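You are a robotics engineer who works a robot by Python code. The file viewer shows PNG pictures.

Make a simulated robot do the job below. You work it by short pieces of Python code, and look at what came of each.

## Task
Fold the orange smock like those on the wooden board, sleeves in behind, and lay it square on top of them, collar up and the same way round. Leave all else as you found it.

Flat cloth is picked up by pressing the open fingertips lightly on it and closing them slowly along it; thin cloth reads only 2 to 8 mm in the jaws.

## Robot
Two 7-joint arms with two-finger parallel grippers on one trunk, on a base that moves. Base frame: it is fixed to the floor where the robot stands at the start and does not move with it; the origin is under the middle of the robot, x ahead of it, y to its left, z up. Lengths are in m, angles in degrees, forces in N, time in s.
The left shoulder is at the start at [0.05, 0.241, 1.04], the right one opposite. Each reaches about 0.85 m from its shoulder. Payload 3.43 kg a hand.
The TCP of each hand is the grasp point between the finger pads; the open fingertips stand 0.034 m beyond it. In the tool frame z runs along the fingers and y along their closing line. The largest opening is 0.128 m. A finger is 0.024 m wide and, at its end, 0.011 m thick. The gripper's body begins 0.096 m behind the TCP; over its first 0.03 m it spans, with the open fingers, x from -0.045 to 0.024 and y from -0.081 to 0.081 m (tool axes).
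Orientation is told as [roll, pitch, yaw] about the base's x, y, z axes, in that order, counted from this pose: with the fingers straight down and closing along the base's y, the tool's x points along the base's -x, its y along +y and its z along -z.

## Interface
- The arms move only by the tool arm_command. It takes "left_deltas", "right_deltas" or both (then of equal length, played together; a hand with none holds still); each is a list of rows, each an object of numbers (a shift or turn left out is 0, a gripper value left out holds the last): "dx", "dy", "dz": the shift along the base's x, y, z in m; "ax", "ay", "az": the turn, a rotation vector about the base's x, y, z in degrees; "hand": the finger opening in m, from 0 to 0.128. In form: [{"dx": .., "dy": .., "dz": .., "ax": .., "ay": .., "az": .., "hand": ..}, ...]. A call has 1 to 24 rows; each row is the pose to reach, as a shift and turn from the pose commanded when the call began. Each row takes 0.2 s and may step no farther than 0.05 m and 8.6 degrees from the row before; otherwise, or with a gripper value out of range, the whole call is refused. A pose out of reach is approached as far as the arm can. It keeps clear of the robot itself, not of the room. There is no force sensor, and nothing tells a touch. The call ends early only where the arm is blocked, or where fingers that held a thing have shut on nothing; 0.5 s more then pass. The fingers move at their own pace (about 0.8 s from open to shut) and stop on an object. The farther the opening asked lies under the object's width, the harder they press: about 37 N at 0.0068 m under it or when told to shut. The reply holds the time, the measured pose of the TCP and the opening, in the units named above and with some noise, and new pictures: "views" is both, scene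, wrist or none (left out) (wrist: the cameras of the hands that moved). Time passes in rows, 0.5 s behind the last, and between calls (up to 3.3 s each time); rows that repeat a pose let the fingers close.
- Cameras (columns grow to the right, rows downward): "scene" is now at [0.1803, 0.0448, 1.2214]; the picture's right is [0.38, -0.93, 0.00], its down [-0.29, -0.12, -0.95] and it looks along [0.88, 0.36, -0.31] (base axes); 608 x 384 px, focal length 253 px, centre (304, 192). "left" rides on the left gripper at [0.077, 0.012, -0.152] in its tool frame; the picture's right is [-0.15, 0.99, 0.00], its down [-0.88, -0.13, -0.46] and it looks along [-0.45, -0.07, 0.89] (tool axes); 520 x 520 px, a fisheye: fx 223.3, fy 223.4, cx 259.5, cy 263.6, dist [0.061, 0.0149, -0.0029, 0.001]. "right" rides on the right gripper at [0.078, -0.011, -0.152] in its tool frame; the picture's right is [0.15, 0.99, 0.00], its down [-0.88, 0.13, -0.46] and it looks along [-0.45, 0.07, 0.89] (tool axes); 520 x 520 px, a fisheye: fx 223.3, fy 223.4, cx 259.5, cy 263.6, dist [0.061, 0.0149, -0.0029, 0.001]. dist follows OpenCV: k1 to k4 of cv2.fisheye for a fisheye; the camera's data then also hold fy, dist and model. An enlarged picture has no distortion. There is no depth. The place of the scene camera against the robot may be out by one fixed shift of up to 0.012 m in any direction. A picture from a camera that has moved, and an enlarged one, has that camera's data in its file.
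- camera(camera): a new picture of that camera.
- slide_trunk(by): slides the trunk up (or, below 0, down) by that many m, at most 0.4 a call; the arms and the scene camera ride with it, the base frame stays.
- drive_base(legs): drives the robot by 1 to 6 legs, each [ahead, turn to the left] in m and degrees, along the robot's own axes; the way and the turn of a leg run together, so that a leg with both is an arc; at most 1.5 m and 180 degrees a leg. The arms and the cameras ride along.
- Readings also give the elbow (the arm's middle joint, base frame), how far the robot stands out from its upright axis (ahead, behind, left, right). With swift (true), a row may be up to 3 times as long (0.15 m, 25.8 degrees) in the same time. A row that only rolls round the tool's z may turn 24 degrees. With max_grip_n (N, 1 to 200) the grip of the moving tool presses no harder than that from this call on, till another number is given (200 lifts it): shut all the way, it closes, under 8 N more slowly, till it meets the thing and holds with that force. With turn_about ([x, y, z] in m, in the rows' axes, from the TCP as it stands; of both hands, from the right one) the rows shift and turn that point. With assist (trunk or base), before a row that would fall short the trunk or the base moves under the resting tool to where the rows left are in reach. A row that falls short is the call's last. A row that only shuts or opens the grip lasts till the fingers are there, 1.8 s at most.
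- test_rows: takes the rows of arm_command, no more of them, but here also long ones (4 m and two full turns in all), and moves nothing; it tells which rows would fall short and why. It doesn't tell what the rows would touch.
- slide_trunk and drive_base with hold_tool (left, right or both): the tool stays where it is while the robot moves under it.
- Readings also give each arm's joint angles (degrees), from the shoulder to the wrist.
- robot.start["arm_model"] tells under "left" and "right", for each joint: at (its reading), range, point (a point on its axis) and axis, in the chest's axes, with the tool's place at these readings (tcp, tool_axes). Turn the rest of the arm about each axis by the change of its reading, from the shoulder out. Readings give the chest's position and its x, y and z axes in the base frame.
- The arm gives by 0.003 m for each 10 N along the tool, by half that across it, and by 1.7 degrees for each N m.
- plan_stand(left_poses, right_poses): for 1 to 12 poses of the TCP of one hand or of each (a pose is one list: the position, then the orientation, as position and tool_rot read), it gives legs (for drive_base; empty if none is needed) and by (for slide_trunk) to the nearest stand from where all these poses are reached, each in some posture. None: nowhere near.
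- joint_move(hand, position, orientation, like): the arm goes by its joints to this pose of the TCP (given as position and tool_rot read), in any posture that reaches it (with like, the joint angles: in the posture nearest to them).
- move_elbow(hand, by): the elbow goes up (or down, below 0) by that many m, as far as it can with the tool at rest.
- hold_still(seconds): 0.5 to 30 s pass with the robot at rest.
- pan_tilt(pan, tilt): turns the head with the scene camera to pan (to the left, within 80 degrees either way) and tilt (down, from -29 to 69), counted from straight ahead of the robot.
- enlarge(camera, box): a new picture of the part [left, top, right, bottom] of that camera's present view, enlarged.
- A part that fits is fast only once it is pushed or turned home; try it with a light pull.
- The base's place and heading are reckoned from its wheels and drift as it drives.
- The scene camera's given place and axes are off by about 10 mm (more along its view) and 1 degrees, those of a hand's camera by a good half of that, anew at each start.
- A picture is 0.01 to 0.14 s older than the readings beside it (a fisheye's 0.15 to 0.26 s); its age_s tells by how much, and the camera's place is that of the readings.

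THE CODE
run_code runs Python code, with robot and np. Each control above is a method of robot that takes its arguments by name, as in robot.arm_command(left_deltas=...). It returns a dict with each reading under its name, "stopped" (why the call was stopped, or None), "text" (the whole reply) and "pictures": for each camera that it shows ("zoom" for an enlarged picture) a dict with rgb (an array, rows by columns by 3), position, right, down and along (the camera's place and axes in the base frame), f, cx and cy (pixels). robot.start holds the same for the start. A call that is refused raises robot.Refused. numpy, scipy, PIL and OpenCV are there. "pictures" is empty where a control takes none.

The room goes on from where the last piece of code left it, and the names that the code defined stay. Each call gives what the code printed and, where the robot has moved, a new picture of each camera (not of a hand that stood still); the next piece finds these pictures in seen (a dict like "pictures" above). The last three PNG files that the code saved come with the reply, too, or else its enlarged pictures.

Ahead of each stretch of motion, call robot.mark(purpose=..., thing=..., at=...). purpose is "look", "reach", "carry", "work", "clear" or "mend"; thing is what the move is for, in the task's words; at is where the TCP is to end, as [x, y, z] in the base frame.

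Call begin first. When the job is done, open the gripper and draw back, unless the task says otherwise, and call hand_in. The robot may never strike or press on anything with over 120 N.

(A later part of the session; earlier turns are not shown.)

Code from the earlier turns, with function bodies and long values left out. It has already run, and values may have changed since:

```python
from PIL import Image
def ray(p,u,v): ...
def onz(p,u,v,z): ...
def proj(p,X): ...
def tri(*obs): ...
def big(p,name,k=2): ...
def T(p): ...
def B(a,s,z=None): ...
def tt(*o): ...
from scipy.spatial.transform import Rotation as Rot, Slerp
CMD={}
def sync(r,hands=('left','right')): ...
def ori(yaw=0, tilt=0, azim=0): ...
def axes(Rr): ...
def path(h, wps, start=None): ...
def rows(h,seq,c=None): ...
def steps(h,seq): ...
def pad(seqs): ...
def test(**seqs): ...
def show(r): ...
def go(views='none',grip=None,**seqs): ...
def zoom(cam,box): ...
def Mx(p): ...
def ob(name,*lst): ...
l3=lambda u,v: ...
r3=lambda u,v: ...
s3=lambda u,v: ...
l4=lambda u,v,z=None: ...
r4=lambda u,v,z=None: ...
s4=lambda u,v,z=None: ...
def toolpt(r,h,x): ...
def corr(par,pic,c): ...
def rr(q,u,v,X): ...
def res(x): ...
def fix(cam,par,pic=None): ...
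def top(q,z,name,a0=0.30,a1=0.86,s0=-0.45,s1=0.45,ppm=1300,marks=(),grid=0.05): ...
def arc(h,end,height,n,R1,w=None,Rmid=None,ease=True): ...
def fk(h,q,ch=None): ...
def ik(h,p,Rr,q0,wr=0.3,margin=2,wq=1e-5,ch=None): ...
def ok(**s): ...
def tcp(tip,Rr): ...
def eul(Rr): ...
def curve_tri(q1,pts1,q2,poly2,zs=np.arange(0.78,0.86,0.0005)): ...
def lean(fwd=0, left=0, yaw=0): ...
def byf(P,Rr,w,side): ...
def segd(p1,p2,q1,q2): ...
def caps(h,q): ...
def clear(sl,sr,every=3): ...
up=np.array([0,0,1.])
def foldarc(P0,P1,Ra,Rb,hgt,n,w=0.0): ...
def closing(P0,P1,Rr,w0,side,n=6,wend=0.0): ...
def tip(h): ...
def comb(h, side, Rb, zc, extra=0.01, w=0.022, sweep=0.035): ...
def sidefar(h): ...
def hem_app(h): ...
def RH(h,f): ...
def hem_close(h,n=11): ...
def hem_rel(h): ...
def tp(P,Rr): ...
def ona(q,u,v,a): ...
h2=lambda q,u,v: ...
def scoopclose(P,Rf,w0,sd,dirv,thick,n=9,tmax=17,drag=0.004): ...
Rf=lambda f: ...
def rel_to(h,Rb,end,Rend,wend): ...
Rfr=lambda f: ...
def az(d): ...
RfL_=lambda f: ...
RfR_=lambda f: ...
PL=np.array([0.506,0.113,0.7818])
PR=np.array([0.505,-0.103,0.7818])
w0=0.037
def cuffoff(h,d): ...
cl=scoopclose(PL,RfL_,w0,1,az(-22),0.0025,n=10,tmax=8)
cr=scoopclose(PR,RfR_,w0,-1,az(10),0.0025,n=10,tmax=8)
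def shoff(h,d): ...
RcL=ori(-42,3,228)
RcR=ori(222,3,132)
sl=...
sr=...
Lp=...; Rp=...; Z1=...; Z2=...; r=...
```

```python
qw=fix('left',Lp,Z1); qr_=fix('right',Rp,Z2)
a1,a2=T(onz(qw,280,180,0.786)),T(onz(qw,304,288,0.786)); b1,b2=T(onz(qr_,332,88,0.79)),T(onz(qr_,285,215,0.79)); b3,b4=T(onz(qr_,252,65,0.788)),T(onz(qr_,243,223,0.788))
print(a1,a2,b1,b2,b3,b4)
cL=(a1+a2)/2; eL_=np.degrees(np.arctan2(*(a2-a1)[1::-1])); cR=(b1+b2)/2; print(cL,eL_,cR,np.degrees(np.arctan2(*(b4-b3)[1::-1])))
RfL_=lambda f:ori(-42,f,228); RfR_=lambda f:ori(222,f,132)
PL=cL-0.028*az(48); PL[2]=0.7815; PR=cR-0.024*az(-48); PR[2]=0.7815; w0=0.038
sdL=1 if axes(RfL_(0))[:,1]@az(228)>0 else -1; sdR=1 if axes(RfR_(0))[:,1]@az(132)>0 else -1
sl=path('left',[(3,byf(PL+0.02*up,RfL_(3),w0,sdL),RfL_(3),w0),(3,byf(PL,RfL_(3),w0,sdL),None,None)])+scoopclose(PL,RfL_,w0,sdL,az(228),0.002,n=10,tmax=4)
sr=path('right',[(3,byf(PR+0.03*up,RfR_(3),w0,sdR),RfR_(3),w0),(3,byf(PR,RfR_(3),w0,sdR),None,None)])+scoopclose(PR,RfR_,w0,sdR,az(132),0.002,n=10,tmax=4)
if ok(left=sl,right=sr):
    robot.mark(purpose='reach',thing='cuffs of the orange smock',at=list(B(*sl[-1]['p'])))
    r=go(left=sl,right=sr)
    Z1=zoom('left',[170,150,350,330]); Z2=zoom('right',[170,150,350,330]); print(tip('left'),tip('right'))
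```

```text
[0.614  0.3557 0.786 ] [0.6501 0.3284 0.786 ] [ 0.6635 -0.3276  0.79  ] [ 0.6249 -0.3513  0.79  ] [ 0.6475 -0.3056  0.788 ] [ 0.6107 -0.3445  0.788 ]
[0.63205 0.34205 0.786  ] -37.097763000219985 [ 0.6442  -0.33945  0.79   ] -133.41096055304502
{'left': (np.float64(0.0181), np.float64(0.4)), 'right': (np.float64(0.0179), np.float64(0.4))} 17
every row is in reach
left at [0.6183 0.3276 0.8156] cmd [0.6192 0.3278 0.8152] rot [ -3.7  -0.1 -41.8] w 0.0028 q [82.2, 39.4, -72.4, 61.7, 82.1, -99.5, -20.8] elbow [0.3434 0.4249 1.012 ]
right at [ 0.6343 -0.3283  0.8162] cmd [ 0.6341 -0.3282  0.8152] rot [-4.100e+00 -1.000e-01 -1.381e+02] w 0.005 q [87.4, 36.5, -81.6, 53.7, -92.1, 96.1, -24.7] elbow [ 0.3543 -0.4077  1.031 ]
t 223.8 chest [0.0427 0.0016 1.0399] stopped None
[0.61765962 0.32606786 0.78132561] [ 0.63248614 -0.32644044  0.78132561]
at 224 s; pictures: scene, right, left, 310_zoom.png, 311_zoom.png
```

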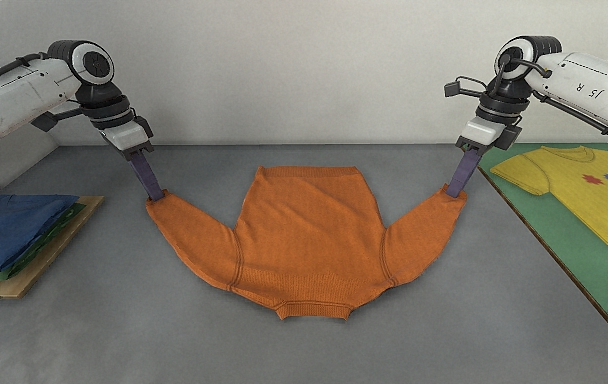

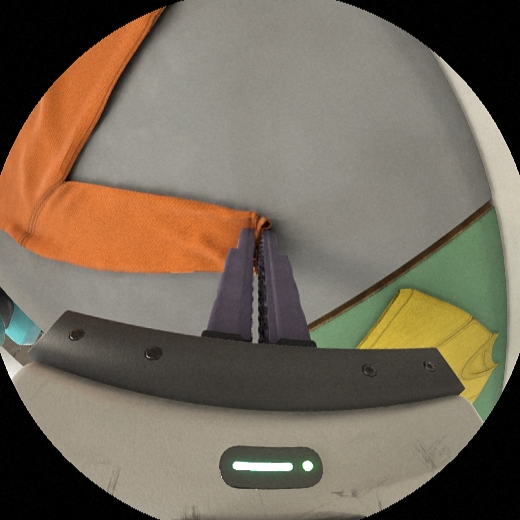

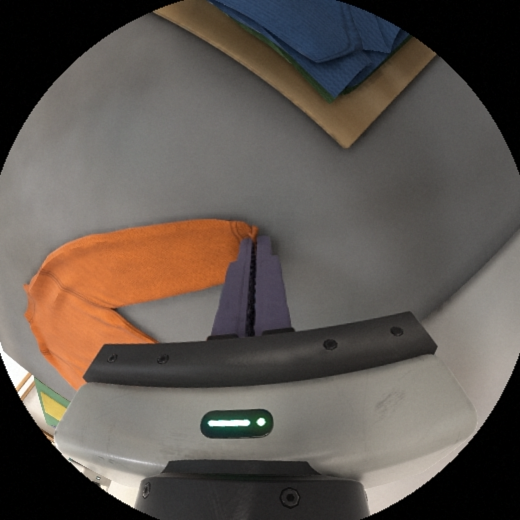

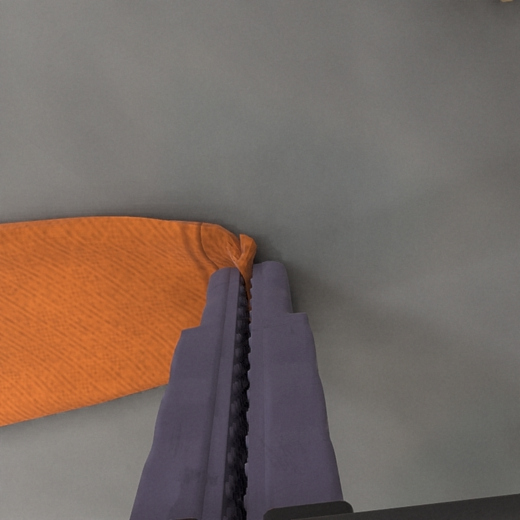

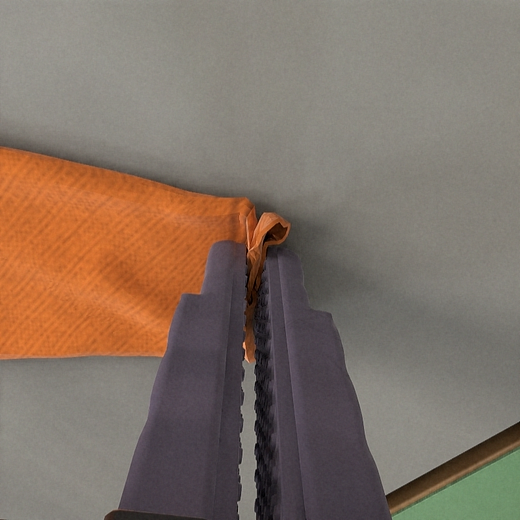

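```python
def sleeve(h,sh,pit,end,Rmid,Rend,N=24,drop=0.011):
    sh=np.array(sh); dr=np.array(pit)-sh; dr/=np.linalg.norm(dr); t0=tip(h); nn=np.array([-dr[1],dr[0]]); nn*=np.sign((t0[:2]-sh)@nn)
    a0,r0=(t0[:2]-sh)@dr,(t0[:2]-sh)@nn; a1,r1=(np.array(end[:2])-sh)@dr,-(np.array(end[:2])-sh)@nn
    sR=Slerp([0,0.5,1],Rot.concatenate([CMD[h]['R'],Rmid,Rend])); out=[]
    for k in range(1,N+1):
        t=k/N; e=0.6*t+0.4*(3*t*t-2*t**3); ph=np.pi*e
        rad=np.interp(e,[0,0.5,0.7,1],[r0,r0-drop,r0-drop-0.007,r1]); al=np.interp(e,[0,0.5,1],[a0,a0,a1])
        xy=sh+al*dr+rad*np.cos(ph)*nn; z=0.783+(end[2]-0.783)*e+rad*np.sin(ph); Rr=sR(e); out.append(dict(p=tcp([*xy,z],Rr),R=Rr,w=0.0))
    return out
sl=sleeve('left',[0.408,0.115],[0.524,0.137],[0.680,0.030,0.798],lean(9,0,11),ori(65,10,-25))
p=sl[-1]['p']; d=az(-25)
sl2=path('left',[(1,None,None,0.008),(3,p+0.010*d+0.002*up,ori(65,13,-25),0.022),(3,p+0.026*d+0.006*up,ori(65,17,-25),None),(2,p+0.030*d+0.045*up,ori(62,19,-22),None),(10,[0.64,0.20,0.92],lean(14,-6,5),0.035)],start=sl[-1])
clear(sl+sl2,[CMD['right']],6)
if ok(left=sl+sl2):
    robot.mark(purpose='work',thing='left sleeve of the orange smock',at=list(B(*sl[-1]['p'])))
    r=go(left=sl)
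    Z=zoom('scene',[205,155,410,325]); Z1=zoom('left',[170,130,480,380])
```

```text
5 (np.float64(0.372), 'upper', 'upper') {'left': 0.0, 'right': 0.0} [  91.7   36.5  -69.    64.9   83.1 -106.7    8.1] [ 87.3  36.7 -81.6  54.  -92.1  95.9 -24.7]
11 (np.float64(0.326), 'body', 'cam') {'left': 0.0, 'right': 0.0} [  98.5   18.9  -68.9   59.7   78.6 -107.7   49.9] [ 87.3  36.7 -81.6  54.  -92.1  95.9 -24.7]
17 (np.float64(0.223), 'body', 'cam') {'left': 0.0, 'right': 0.0} [ 94.2   1.7 -70.1  43.3  74.3 -98.6  81.8] [ 87.3  36.7 -81.6  54.  -92.1  95.9 -24.7]
23 (np.float64(0.194), 'cam', 'cam') {'left': 0.0, 'right': 0.0} [ 85.    1.4 -71.   45.2  70.1 -90.1 106.2] [ 87.3  36.7 -81.6  54.  -92.1  95.9 -24.7]
29 (np.float64(0.19), 'cam', 'cam') {'left': 0.0, 'right': 0.0} [ 84.7   1.8 -70.7  45.9  68.2 -84.7 106.6] [ 87.3  36.7 -81.6  54.  -92.1  95.9 -24.7]
35 (np.float64(0.22), 'body', 'cam') {'left': 0.0, 'right': 0.0} [ 90.2   4.6 -69.9  49.1  70.9 -88.2  86.6] [ 87.3  36.7 -81.6  54.  -92.1  95.9 -24.7]
41 (np.float64(0.332), 'body', 'cam') {'left': 0.0, 'right': 0.0} [ 89.6  28.1 -68.4  72.7  77.9 -95.5  52.1] [ 87.3  36.7 -81.6  54.  -92.1  95.9 -24.7]
42 (np.float64(0.364), 'body', 'cam') {'left': 0.0, 'right': 0.0} [ 89.1  33.5 -67.9  76.9  79.2 -96.3  45.3] [ 87.3  36.7 -81.6  54.  -92.1  95.9 -24.7]
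{'left': (np.float64(0.0346), np.float64(5.8))} 43
every row is in reach
left at [0.6739 0.0331 0.8317] cmd [0.6746 0.0325 0.8315] rot [-10.   -0.1  65.3] w 0.0025 q [87.0, 2.3, -76.0, 45.7, 75.0, -88.3, 107.4] elbow [0.4032 0.236  1.028 ]
right at [ 0.6343 -0.3281  0.8163] cmd [ 0.6341 -0.3282  0.8152] rot [  -4.1   -0.2 -138.1] w 0.005 q [87.5, 36.5, -81.6, 53.6, -92.1, 96.2, -24.7] elbow [ 0.3543 -0.4077  1.031 ]
t 229.1 chest [0.0428 0.0018 1.039 ] stopped None
at 229 s; pictures: scene, left, 315_zoom.png, 316_zoom.png
```

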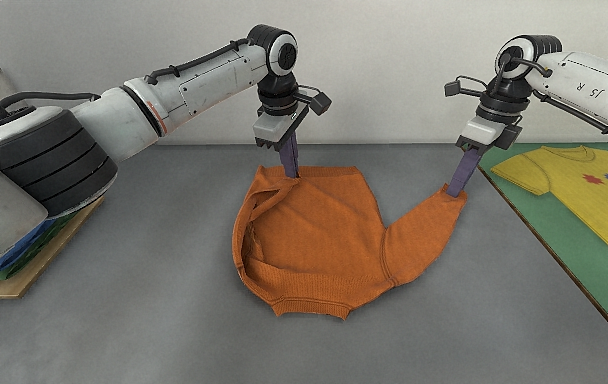

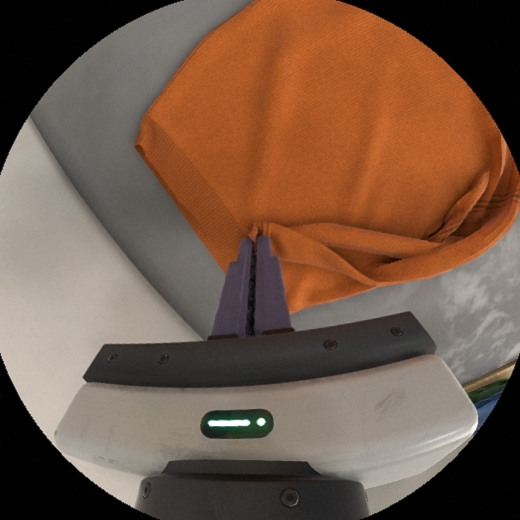

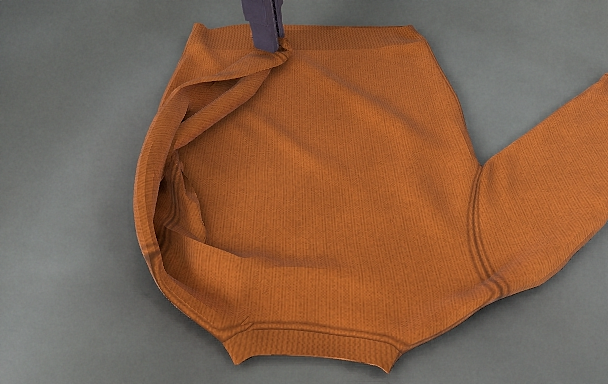

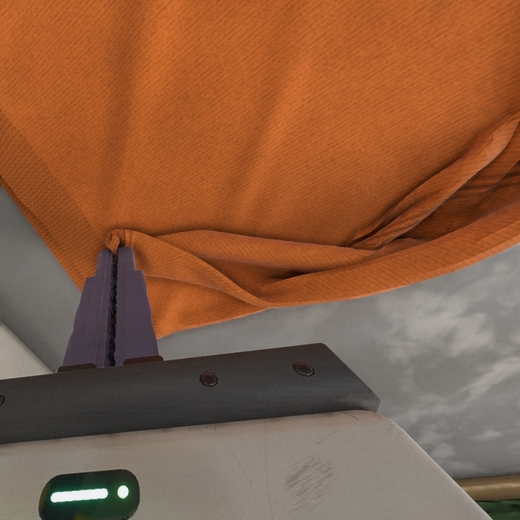

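```python
sl2=path('left',[(1,None,None,0.008),(3,p+0.010*d+0.002*up,ori(65,13,-25),0.022),(3,p+0.026*d+0.006*up,ori(65,17,-25),None),(2,p+0.030*d+0.045*up,ori(62,19,-22),None),(10,[0.56,0.19,0.91],lean(8,-6,0),0.04)])
if ok(left=sl2):
    robot.mark(purpose='clear',thing='left sleeve of the orange smock',at=list(B(*sl2[-1]['p'])))
    r=go(left=sl2)
    S=robot.camera(camera='scene')['pictures']['scene']; Lp=robot.camera(camera='left')['pictures']['left']
    Z=zoom('scene',[205,155,410,325]); Z1=zoom('left',[90,50,350,310])
    a=top(fix('scene',S,Z),0.79,'a.png',a0=0.35,a1=0.76,s0=-0.1,s1=0.2,ppm=1800); b=top(fix('left',Lp),0.79,'a.png',a0=0.35,a1=0.76,s0=-0.1,s1=0.2,ppm=1800)
    Image.fromarray(np.hstack([a,b])).save('a.png'); Image.fromarray(Z['rgb']).resize((1216,768),Image.LANCZOS).save('b.png'); Image.fromarray(Z1['rgb']).resize((1040,1040),Image.LANCZOS).save('c.png')
```

```text
{'left': (np.float64(0.0403), np.float64(6.3))} 19
every row is in reach
left at [0.5593 0.1902 0.9096] cmd [0.56 0.19 0.91] rot [-5.8 -8.4  0.2] w 0.0397 q [89.3, 40.6, -70.5, 94.1, 87.5, -99.3, 52.5] elbow [0.3404 0.4302 1.044 ]
right at [ 0.6343 -0.3278  0.8163] cmd [ 0.6341 -0.3282  0.8152] rot [-4.100e+00 -1.000e-01 -1.381e+02] w 0.005 q [87.9, 36.5, -82.8, 53.6, -91.1, 95.7, -24.7] elbow [ 0.3543 -0.4077  1.033 ]
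t 233.7 chest [0.0428 0.0018 1.0401] stopped None
at 234 s; pictures: scene, left, a.png, b.png, c.png
```

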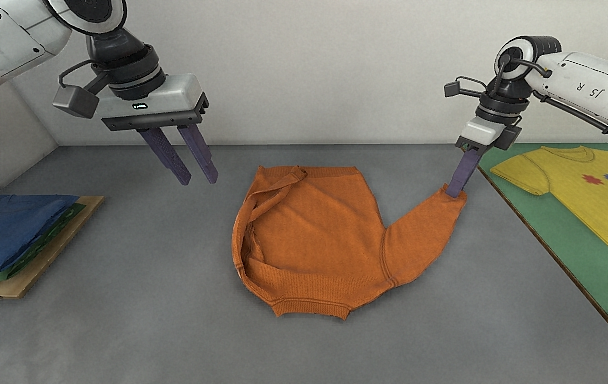

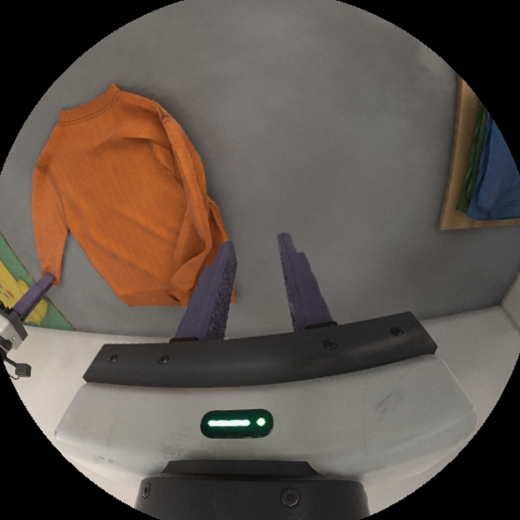

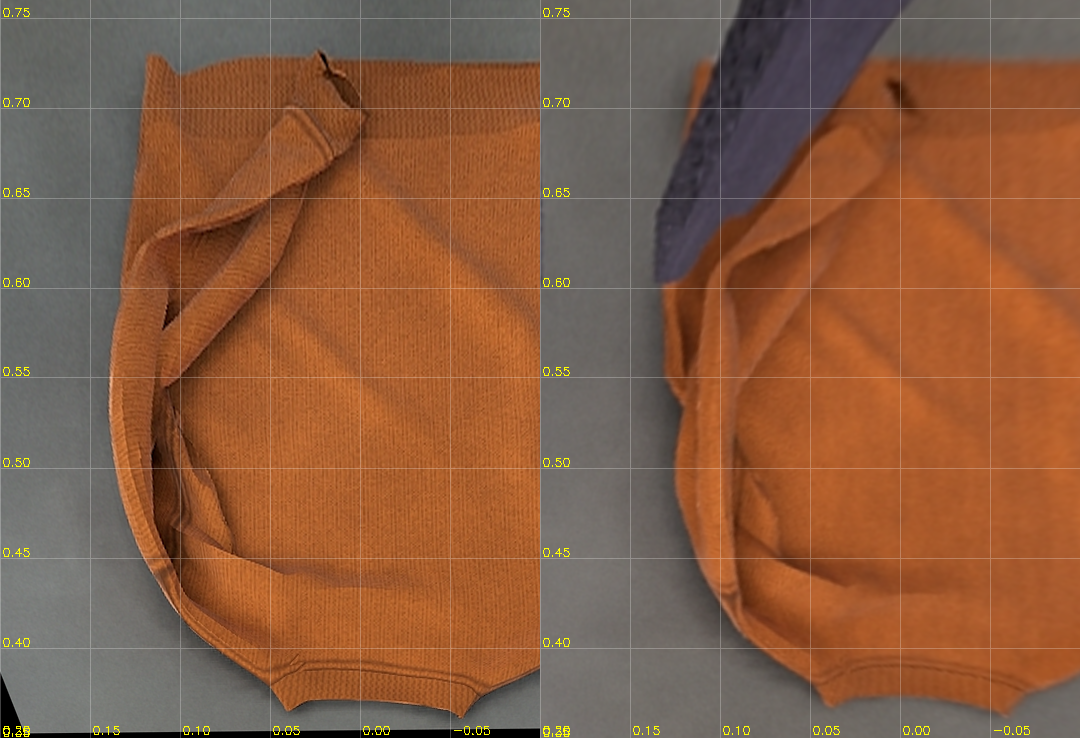

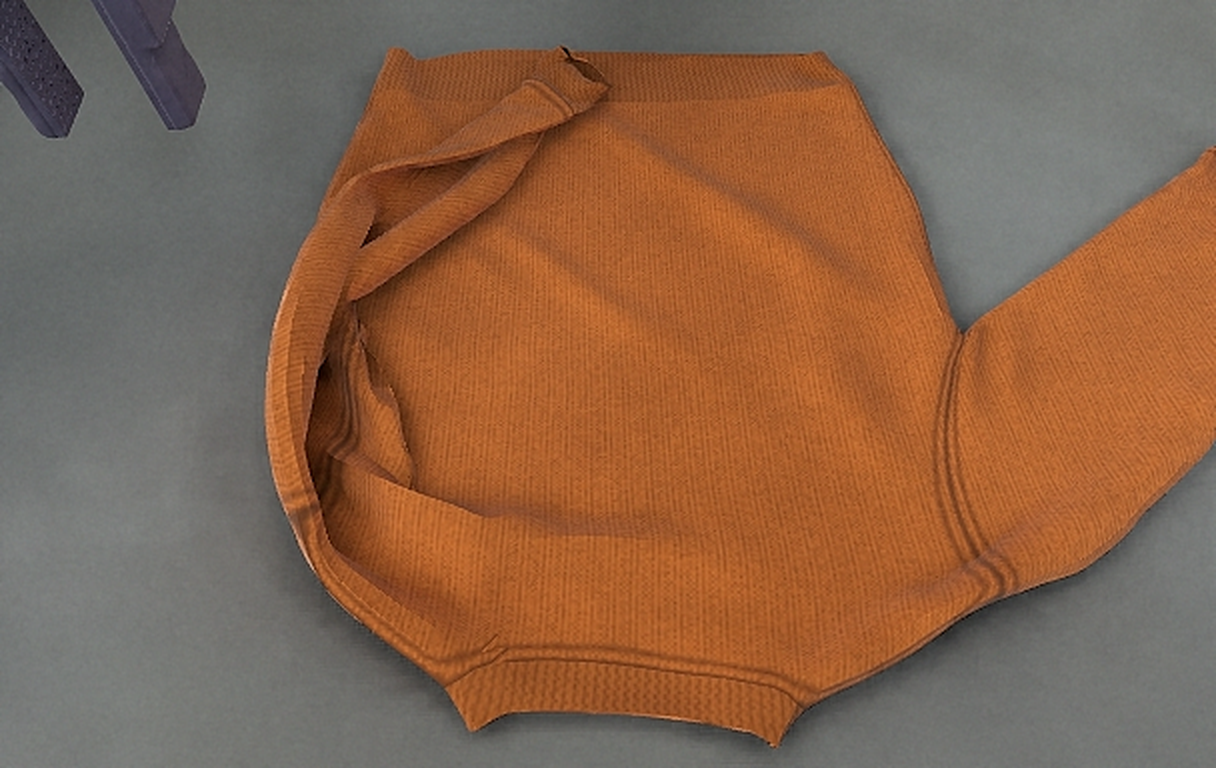

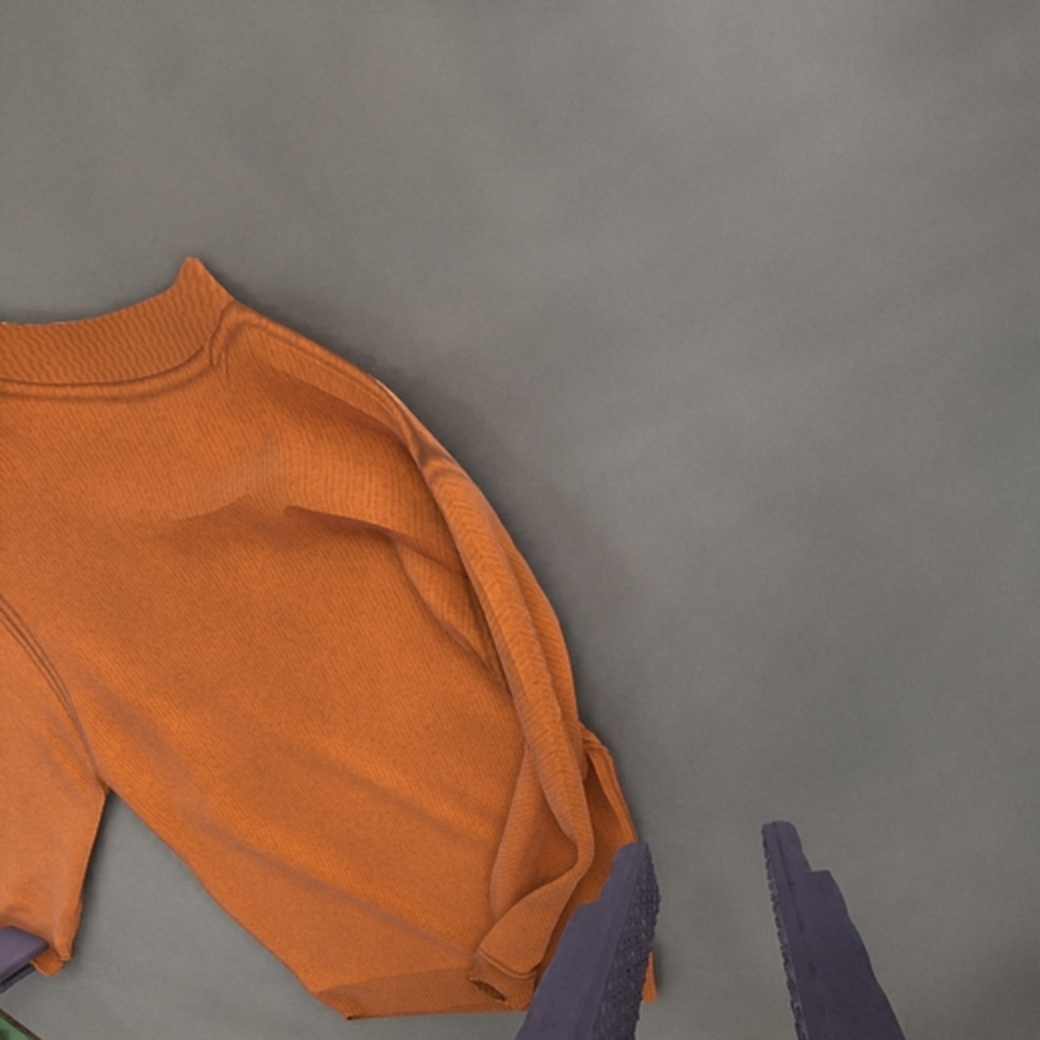

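```python
Rr0=lean(4,-4,-3); P=np.array([0.558,0.112,0.803])
sl=path('left',[(5,tcp(P+[0,0.002,0.04],Rr0),Rr0,0.044),(3,tcp(P,Rr0),None,None),(5,None,None,0.0),(1,None,None,None)])
robot.mark(purpose='mend',thing='left sleeve of the orange smock',at=list(B(0.53,0.04,0.83)))
if ok(left=sl):
    r=go(left=sl)
    if r['left_width']>0.0012:
        s2=foldarc(tip('left'),[0.53,0.045,0.803],Rr0,lean(8,22,-12),0.022,10)
        if ok(left=s2): r=go(left=s2)
    S=robot.camera(camera='scene')['pictures']['scene']
    Z=zoom('scene',[205,155,410,325]); Z1=zoom('left',[130,30,390,330])
```

```text
{'left': (np.float64(0.0228), np.float64(1.0))} 14
every row is in reach
left at [0.5554 0.115  0.8364] cmd [0.5556 0.1144 0.8368] rot [-3.7 -4.3 -2.7] w 0.0025 q [83.4, 28.7, -75.2, 89.8, 82.4, -96.2, 56.6] elbow [0.3728 0.3749 1.013 ]
right at [ 0.6343 -0.3278  0.8163] cmd [ 0.6341 -0.3282  0.8152] rot [-4.100e+00 -1.000e-01 -1.381e+02] w 0.005 q [87.9, 36.5, -82.8, 53.6, -91.1, 95.7, -24.7] elbow [ 0.3543 -0.4077  1.033 ]
t 237.5 chest [0.0428 0.0018 1.0401] stopped None
{'left': (np.float64(0.0152), np.float64(3.3))} 10
every row is in reach
left at [0.5251 0.0325 0.834 ] cmd [0.5256 0.0323 0.8342] rot [ 23.5  -3.6 -11. ] w 0.0025 q [99.2, 0.5, -100.0, 77.5, 87.9, -102.2, 64.5] elbow [0.3993 0.2261 1.085 ]
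right at [ 0.6344 -0.3279  0.8162] cmd [ 0.6341 -0.3282  0.8152] rot [-4.100e+00 -1.000e-01 -1.381e+02] w 0.005 q [88.0, 36.5, -82.8, 53.6, -91.2, 95.7, -24.7] elbow [ 0.3543 -0.4077  1.033 ]
t 240.1 chest [0.0428 0.0018 1.0392] stopped None
at 240 s; pictures: scene, left, 330_zoom.png, 331_zoom.png
```

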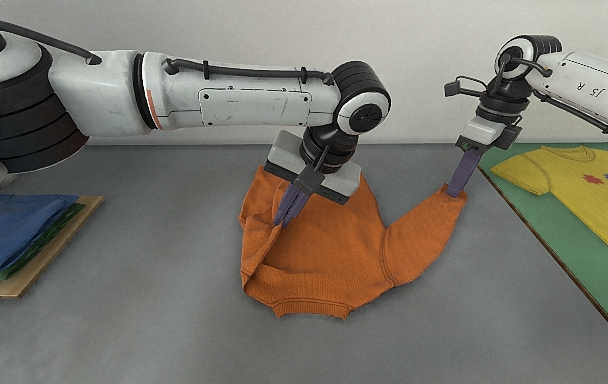

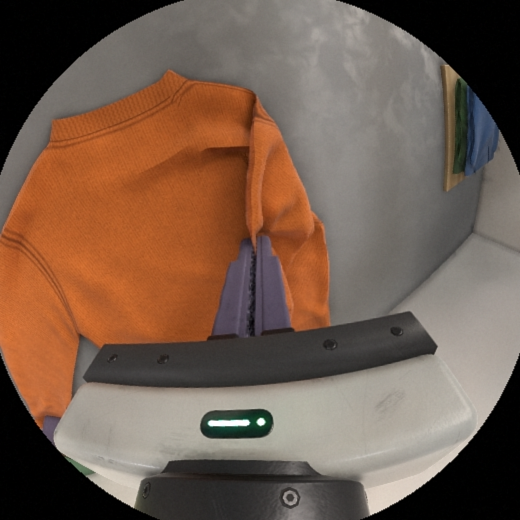

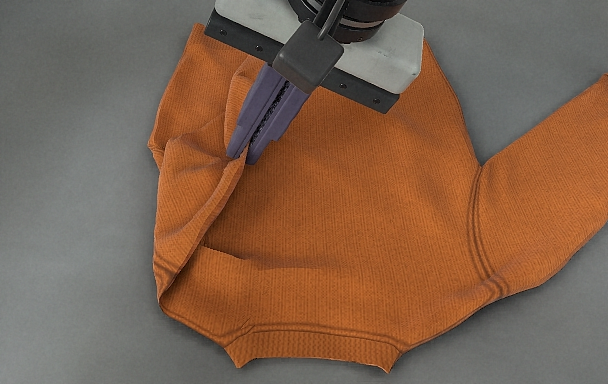

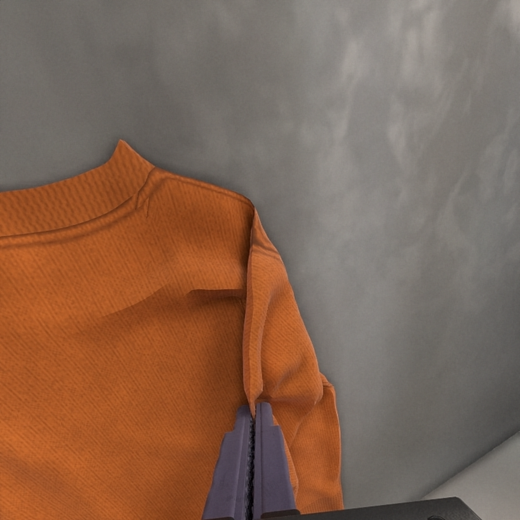

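```python
wl=comb('left',1,lean(8,8,-12),0.806,extra=0.0,w=0.018,sweep=0.018)[1:]
sl=path('left',wl[:3]+[(3,wl[2][1]+[0,0.005,0.05],lean(8,0,-10),None),(7,[0.54,0.19,0.91],lean(8,-6,0),0.036)])
sr=sleeve('right',[0.415,-0.135],[0.53,-0.153],[0.672,-0.036,0.798],lean(3,-6,160),ori(115,8,25),N=20,drop=0.012)
if ok(left=sl):
    robot.mark(purpose='clear',thing='left sleeve of the orange smock',at=list(B(*sl[-1]['p'])))
    r=go(left=sl)
    if ok(right=sr):
        robot.mark(purpose='work',thing='right sleeve of the orange smock',at=list(B(*sr[-1]['p'])))
        r=go(right=sr)
    S=robot.camera(camera='scene')['pictures']['scene']
    Z=zoom('scene',[205,155,410,325]); Image.fromarray(Z['rgb']).resize((1216,768),Image.LANCZOS).save('b.png')
```

```text
{'left': (np.float64(0.0391), np.float64(4.7))} 18
every row is in reach
left at [0.5398 0.1904 0.91  ] cmd [0.54 0.19 0.91] rot [-5.8 -8.3  0.4] w 0.0366 q [99.3, 44.4, -83.7, 99.1, 95.1, -92.0, 55.4] elbow [0.3252 0.446  1.08  ]
right at [ 0.6344 -0.3279  0.8162] cmd [ 0.6341 -0.3282  0.8152] rot [-4.100e+00 -1.000e-01 -1.381e+02] w 0.005 q [88.0, 36.5, -82.8, 53.6, -91.1, 95.7, -24.7] elbow [ 0.3543 -0.4077  1.033 ]
t 244.9 chest [0.0428 0.0018 1.0395] stopped None
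{'right': (np.float64(0.028), np.float64(7.6))} 20
every row is in reach
left at [0.54   0.1905 0.9099] cmd [0.54 0.19 0.91] rot [-5.8 -8.3  0.4] w 0.0366 q [99.3, 44.4, -83.8, 99.0, 95.0, -92.1, 55.4] elbow [0.3252 0.446  1.08  ]
right at [ 0.6675 -0.0376  0.8318] cmd [ 0.6677 -0.038   0.8317] rot [ -8.1   0.2 114.9] w 0.0047 q [89.7, 3.6, -82.7, 46.4, -97.8, 87.4, 107.7] elbow [ 0.4037 -0.2394  1.041 ]
t 249.4 chest [0.043  0.0018 1.0395] stopped None
at 249 s; pictures: scene, right, left, b.png
```

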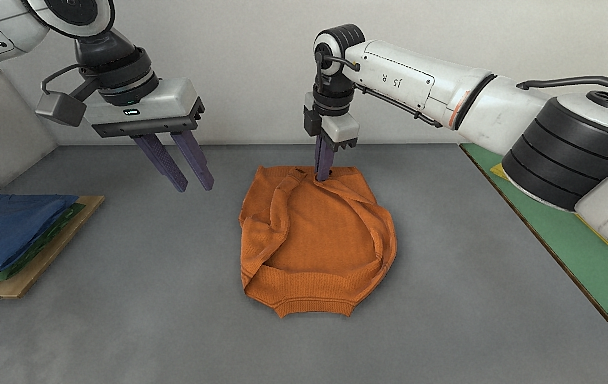

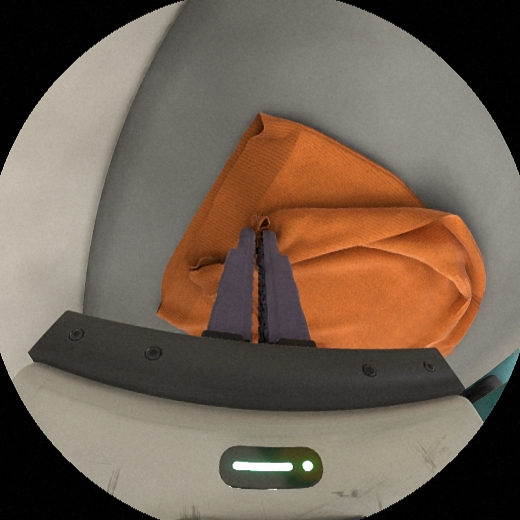

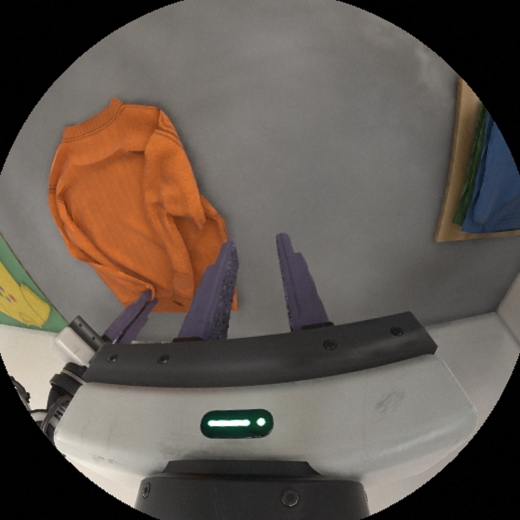

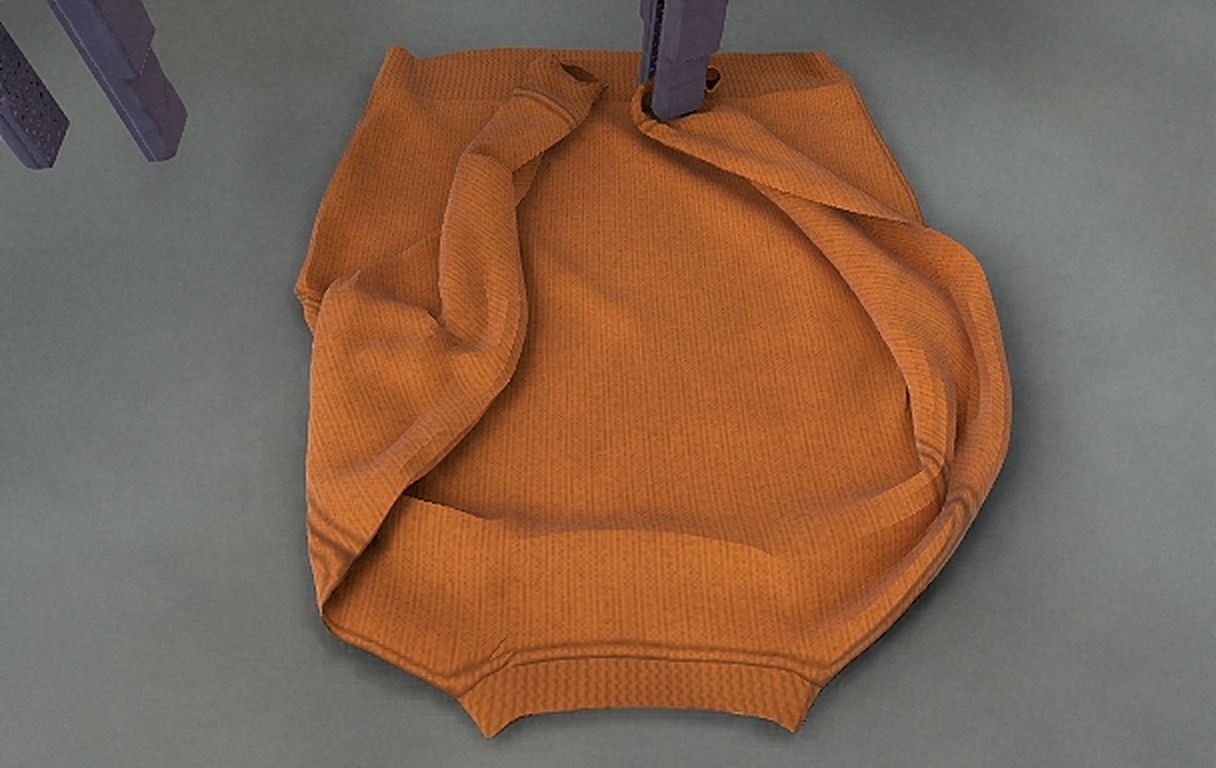

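```python
p=CMD['right']['p']; d=az(25); Rh=lean(6,4,175)
sr2=path('right',[(1,None,None,0.008),(3,p+0.010*d+0.002*up,ori(115,12,25),0.022),(3,p+0.026*d+0.006*up,ori(115,16,25),None),(2,p+0.030*d+0.045*up,ori(120,18,22),None),(9,[0.53,-0.165,0.905],Rh,0.042)])
if ok(right=sr2):
    robot.mark(purpose='clear',thing='right sleeve of the orange smock',at=list(B(*sr2[-1]['p'])))
    r=go(right=sr2)
    S=robot.camera(camera='scene')['pictures']['scene']; Rp=robot.camera(camera='right')['pictures']['right']
    Z=zoom('scene',[205,155,410,325]); Z2=zoom('right',[110,90,370,350])
    a=top(fix('scene',S,Z),0.81,'a.png',a0=0.35,a1=0.76,s0=-0.2,s1=0.1,ppm=1800); b=top(fix('right',Rp),0.81,'a.png',a0=0.35,a1=0.76,s0=-0.2,s1=0.1,ppm=1800)
    Image.fromarray(np.hstack([a,b])).save('a.png'); Image.fromarray(Z['rgb']).resize((1216,768),Image.LANCZOS).save('b.png'); Image.fromarray(Z2['rgb']).resize((1040,1040),Image.LANCZOS).save('c.png')
```

```text
{'right': (np.float64(0.0432), np.float64(6.2))} 18
every row is in reach
left at [0.5401 0.1906 0.9097] cmd [0.54 0.19 0.91] rot [-5.8 -8.3  0.4] w 0.0366 q [99.3, 44.4, -83.8, 99.0, 95.1, -92.0, 55.4] elbow [0.3252 0.446  1.08  ]
right at [ 0.5298 -0.1652  0.905 ] cmd [ 0.53  -0.165  0.905] rot [ -4.4   5.9 174.9] w 0.0418 q [94.2, 39.9, -77.5, 98.9, -87.8, 98.0, 64.3] elbow [ 0.3429 -0.4234  1.062 ]
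t 253.5 chest [0.0432 0.002  1.0395] stopped None
at 253 s; pictures: scene, right, a.png, b.png, c.png
```

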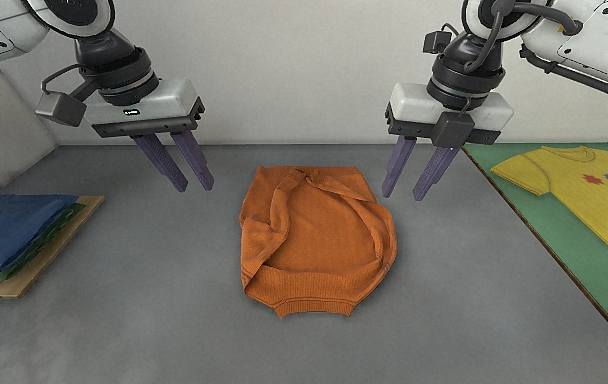

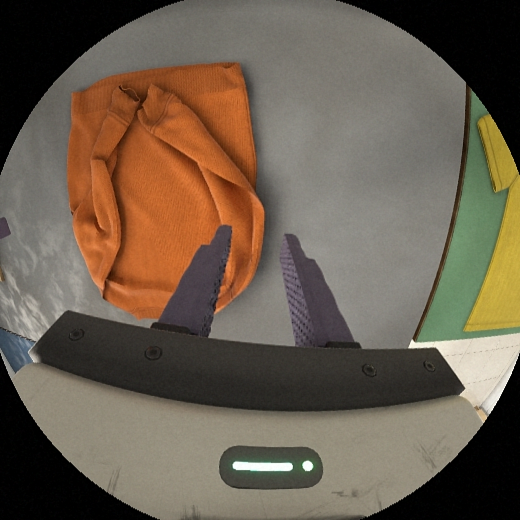

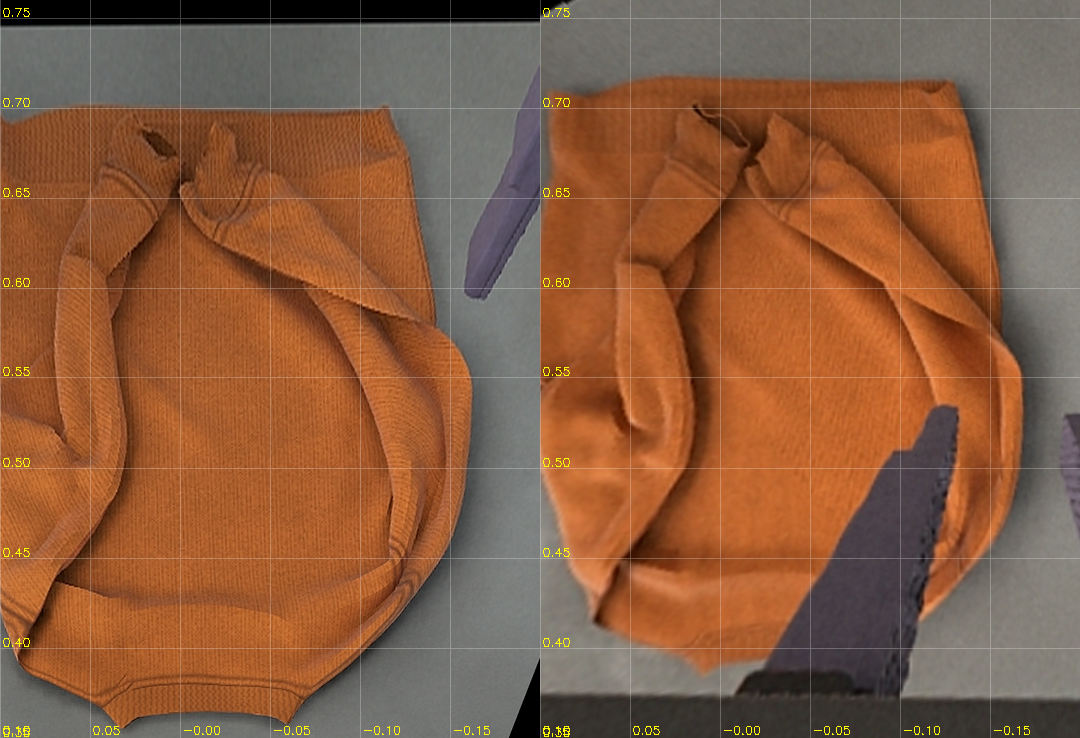

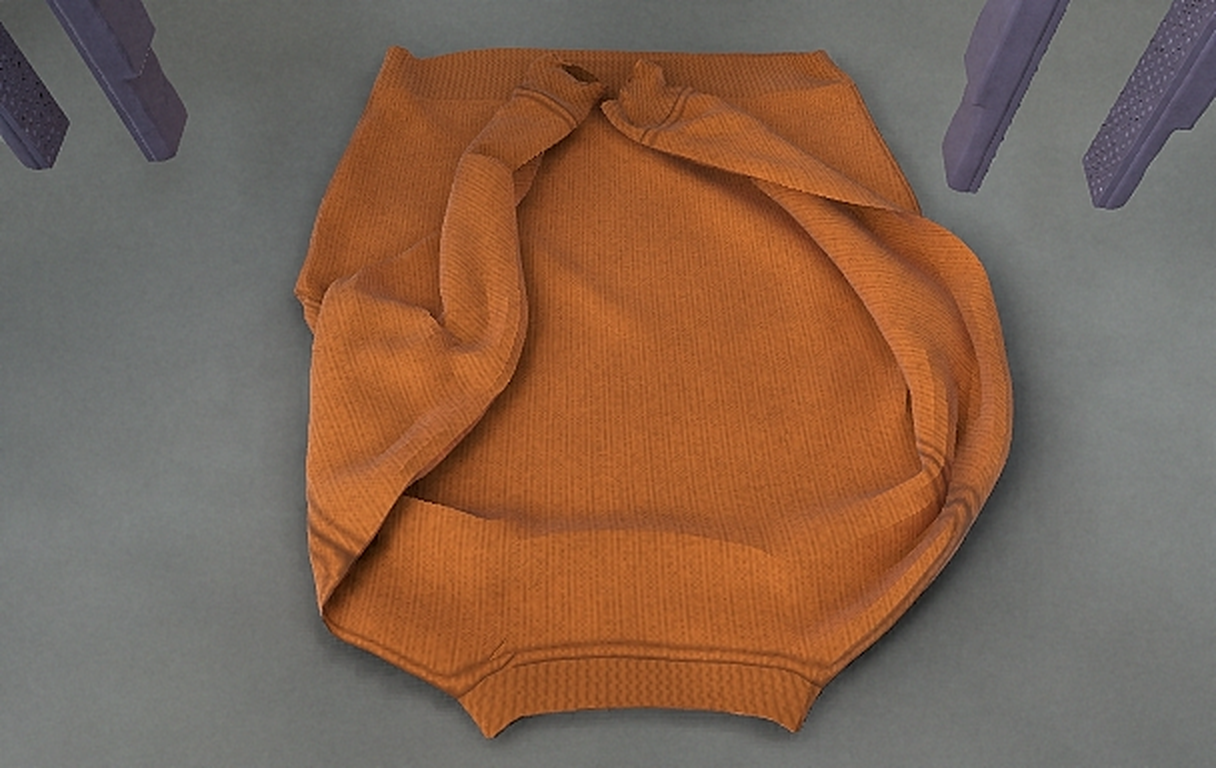

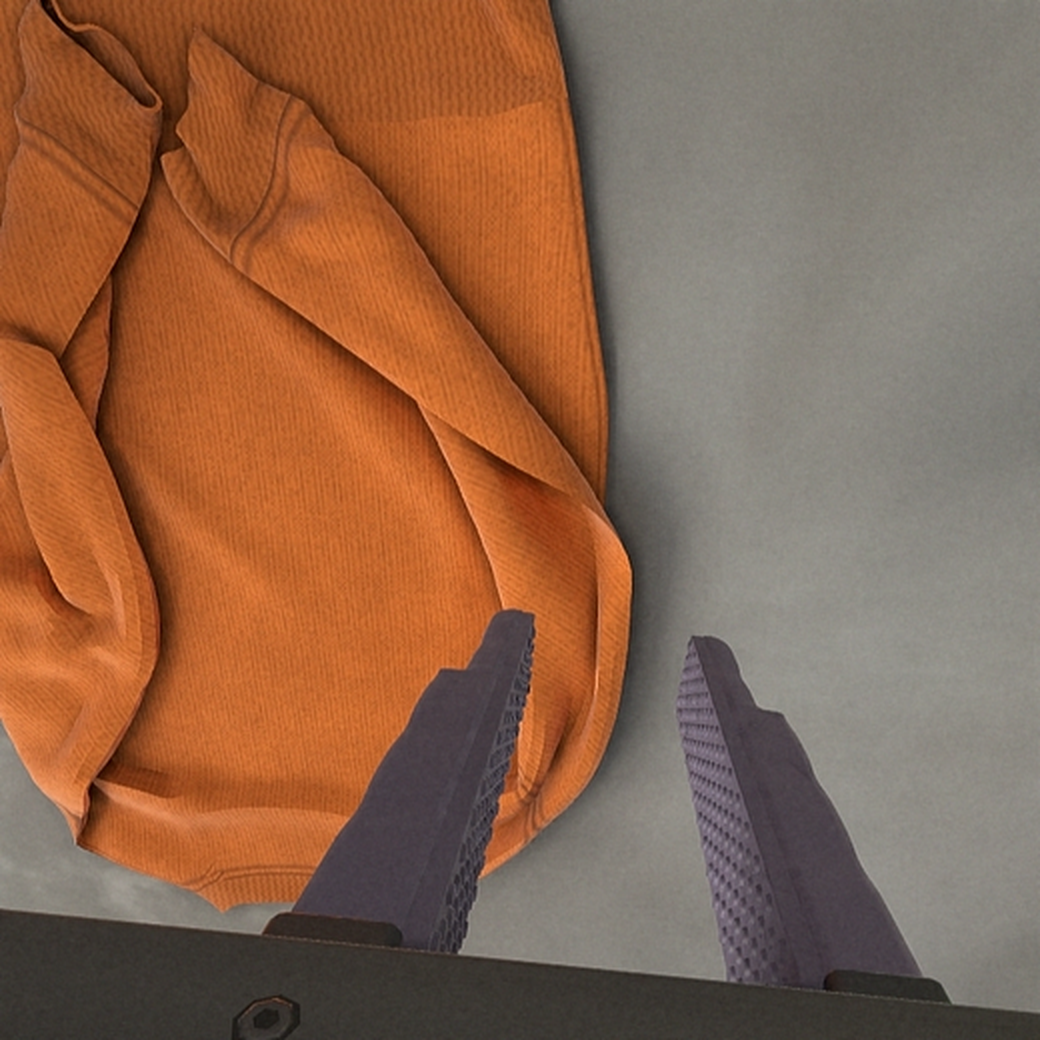

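```python
P=np.array([0.53,-0.158,0.796]); Rr0=lean(4,4,178)
sr=path('right',[(3,tcp(P+[0,0,0.035],Rr0),Rr0,0.038),(3,tcp(P,Rr0),None,None),(5,None,None,0.0),(1,None,None,None)])
robot.mark(purpose='mend',thing='right sleeve of the orange smock',at=list(B(0.515,-0.06,0.83)))
if ok(right=sr):
    r=go(right=sr)
    if r['right_width']>0.0012:
        s2=foldarc(tip('right'),[0.52,-0.072,0.803],Rr0,lean(8,-22,190),0.032,12)
        if ok(right=s2): r=go(right=s2)
    S=robot.camera(camera='scene')['pictures']['scene']
    Z=zoom('scene',[205,155,410,325]); Z2=zoom('right',[130,30,400,350])
```

```text
{'right': (np.float64(0.0146), np.float64(1.2))} 12
every row is in reach
left at [0.54   0.1902 0.91  ] cmd [0.54 0.19 0.91] rot [-5.7 -8.3  0.4] w 0.0366 q [99.3, 44.4, -83.8, 99.0, 95.0, -92.1, 55.4] elbow [0.3256 0.4451 1.08  ]
right at [ 0.5275 -0.1605  0.8298] cmd [ 0.5276 -0.1604  0.8298] rot [ -4.2   3.9 178. ] w 0.0019 q [86.6, 40.0, -81.0, 99.9, -92.9, 91.6, 61.3] elbow [ 0.3429 -0.4234  1.028 ]
t 257.3 chest [0.043  0.0016 1.0395] stopped None
{'right': (np.float64(0.015), np.float64(2.8))} 12
every row is in reach
left at [0.54   0.1902 0.9099] cmd [0.54 0.19 0.91] rot [-5.7 -8.3  0.4] w 0.0366 q [99.2, 44.4, -83.8, 99.1, 94.9, -91.9, 55.5] elbow [0.3252 0.446  1.08  ]
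right at [ 0.5155 -0.0591  0.8344] cmd [ 0.5156 -0.0593  0.8342] rot [  23.1    4.5 -170.6] w 0.0019 q [101.6, 6.4, -102.5, 85.8, -90.2, 99.8, 68.5] elbow [ 0.3977 -0.2553  1.099 ]
t 260.2 chest [0.043  0.0017 1.0407] stopped None
at 260 s; pictures: scene, right, 352_zoom.png, 353_zoom.png
```

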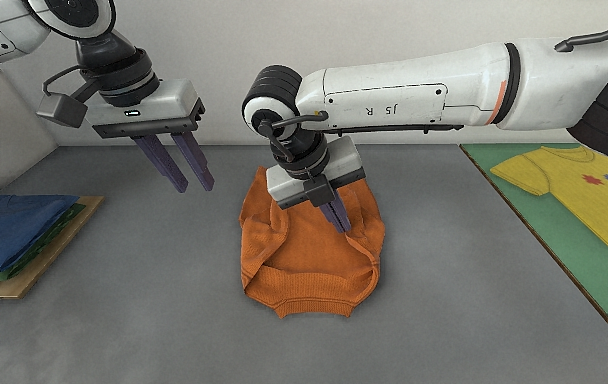

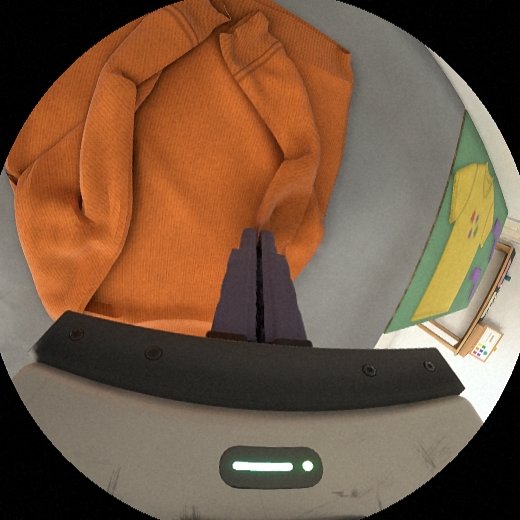

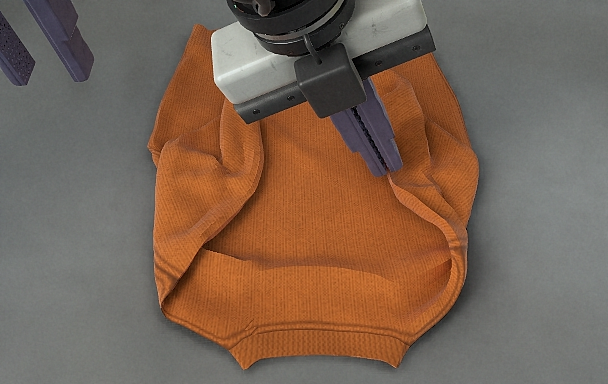

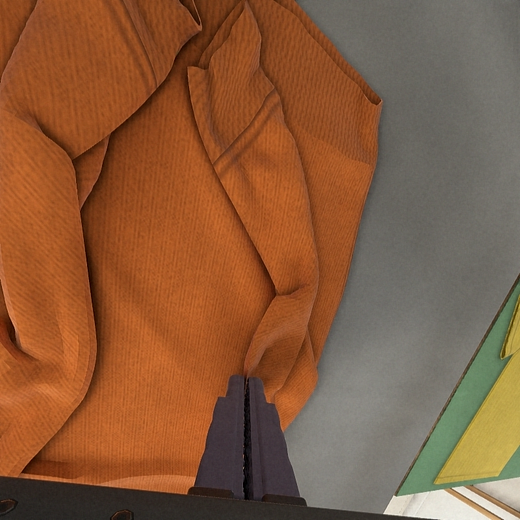

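```python
t=tip('right'); Rb=lean(8,-8,188); w=0.018; o=np.array([t[0]-0.004,t[1]+0.004,0.805])
sr=path('right',[(2,tcp(t+[-0.006,0.006,0],CMD['right']['R']),None,0.008),(3,byf(o,Rb,w,1),Rb,w),(3,byf(o+[-0.004,0.018,0.002],Rb,w,1),None,None),(3,byf(o+[0,0.02,0.055],Rb,w,1),None,None),(7,[0.56,-0.20,0.92],lean(10,6,180),0.036)])
if ok(right=sr):
    robot.mark(purpose='clear',thing='right sleeve of the orange smock',at=list(B(*sr[-1]['p'])))
    r=go(right=sr)
    S=robot.camera(camera='scene')['pictures']['scene']; Rp=robot.camera(camera='right')['pictures']['right']; Lp=robot.camera(camera='left')['pictures']['left']
    Z=zoom('scene',[205,155,410,325]); Z2=zoom('right',[50,70,310,330]); Z1=zoom('left',[40,80,290,330])
    a=top(fix('scene',S,Z),0.79,'a.png',a0=0.35,a1=0.76,s0=-0.18,s1=0.17,ppm=1800)
    Image.fromarray(Z['rgb']).resize((1216,768),Image.LANCZOS).save('b.png'); Image.fromarray(np.hstack([Z1['rgb'],Z2['rgb']])).save('c.png')
```

```text
{'right': (np.float64(0.0405), np.float64(4.7))} 18
every row is in reach
left at [0.54   0.1905 0.9098] cmd [0.54 0.19 0.91] rot [-5.8 -8.3  0.4] w 0.0366 q [99.2, 44.4, -83.8, 99.1, 94.9, -91.9, 55.5] elbow [0.3252 0.446  1.08  ]
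right at [ 0.5599 -0.2     0.9199] cmd [ 0.56 -0.2   0.92] rot [  -6.3   10.1 -179.9] w 0.036 q [102.0, 45.0, -86.5, 95.5, -84.2, 89.7, 50.7] elbow [ 0.3209 -0.445   1.09  ]
t 264.2 chest [0.0431 0.0019 1.0407] stopped None
at 264 s; pictures: scene, right, a.png, b.png, c.png
```

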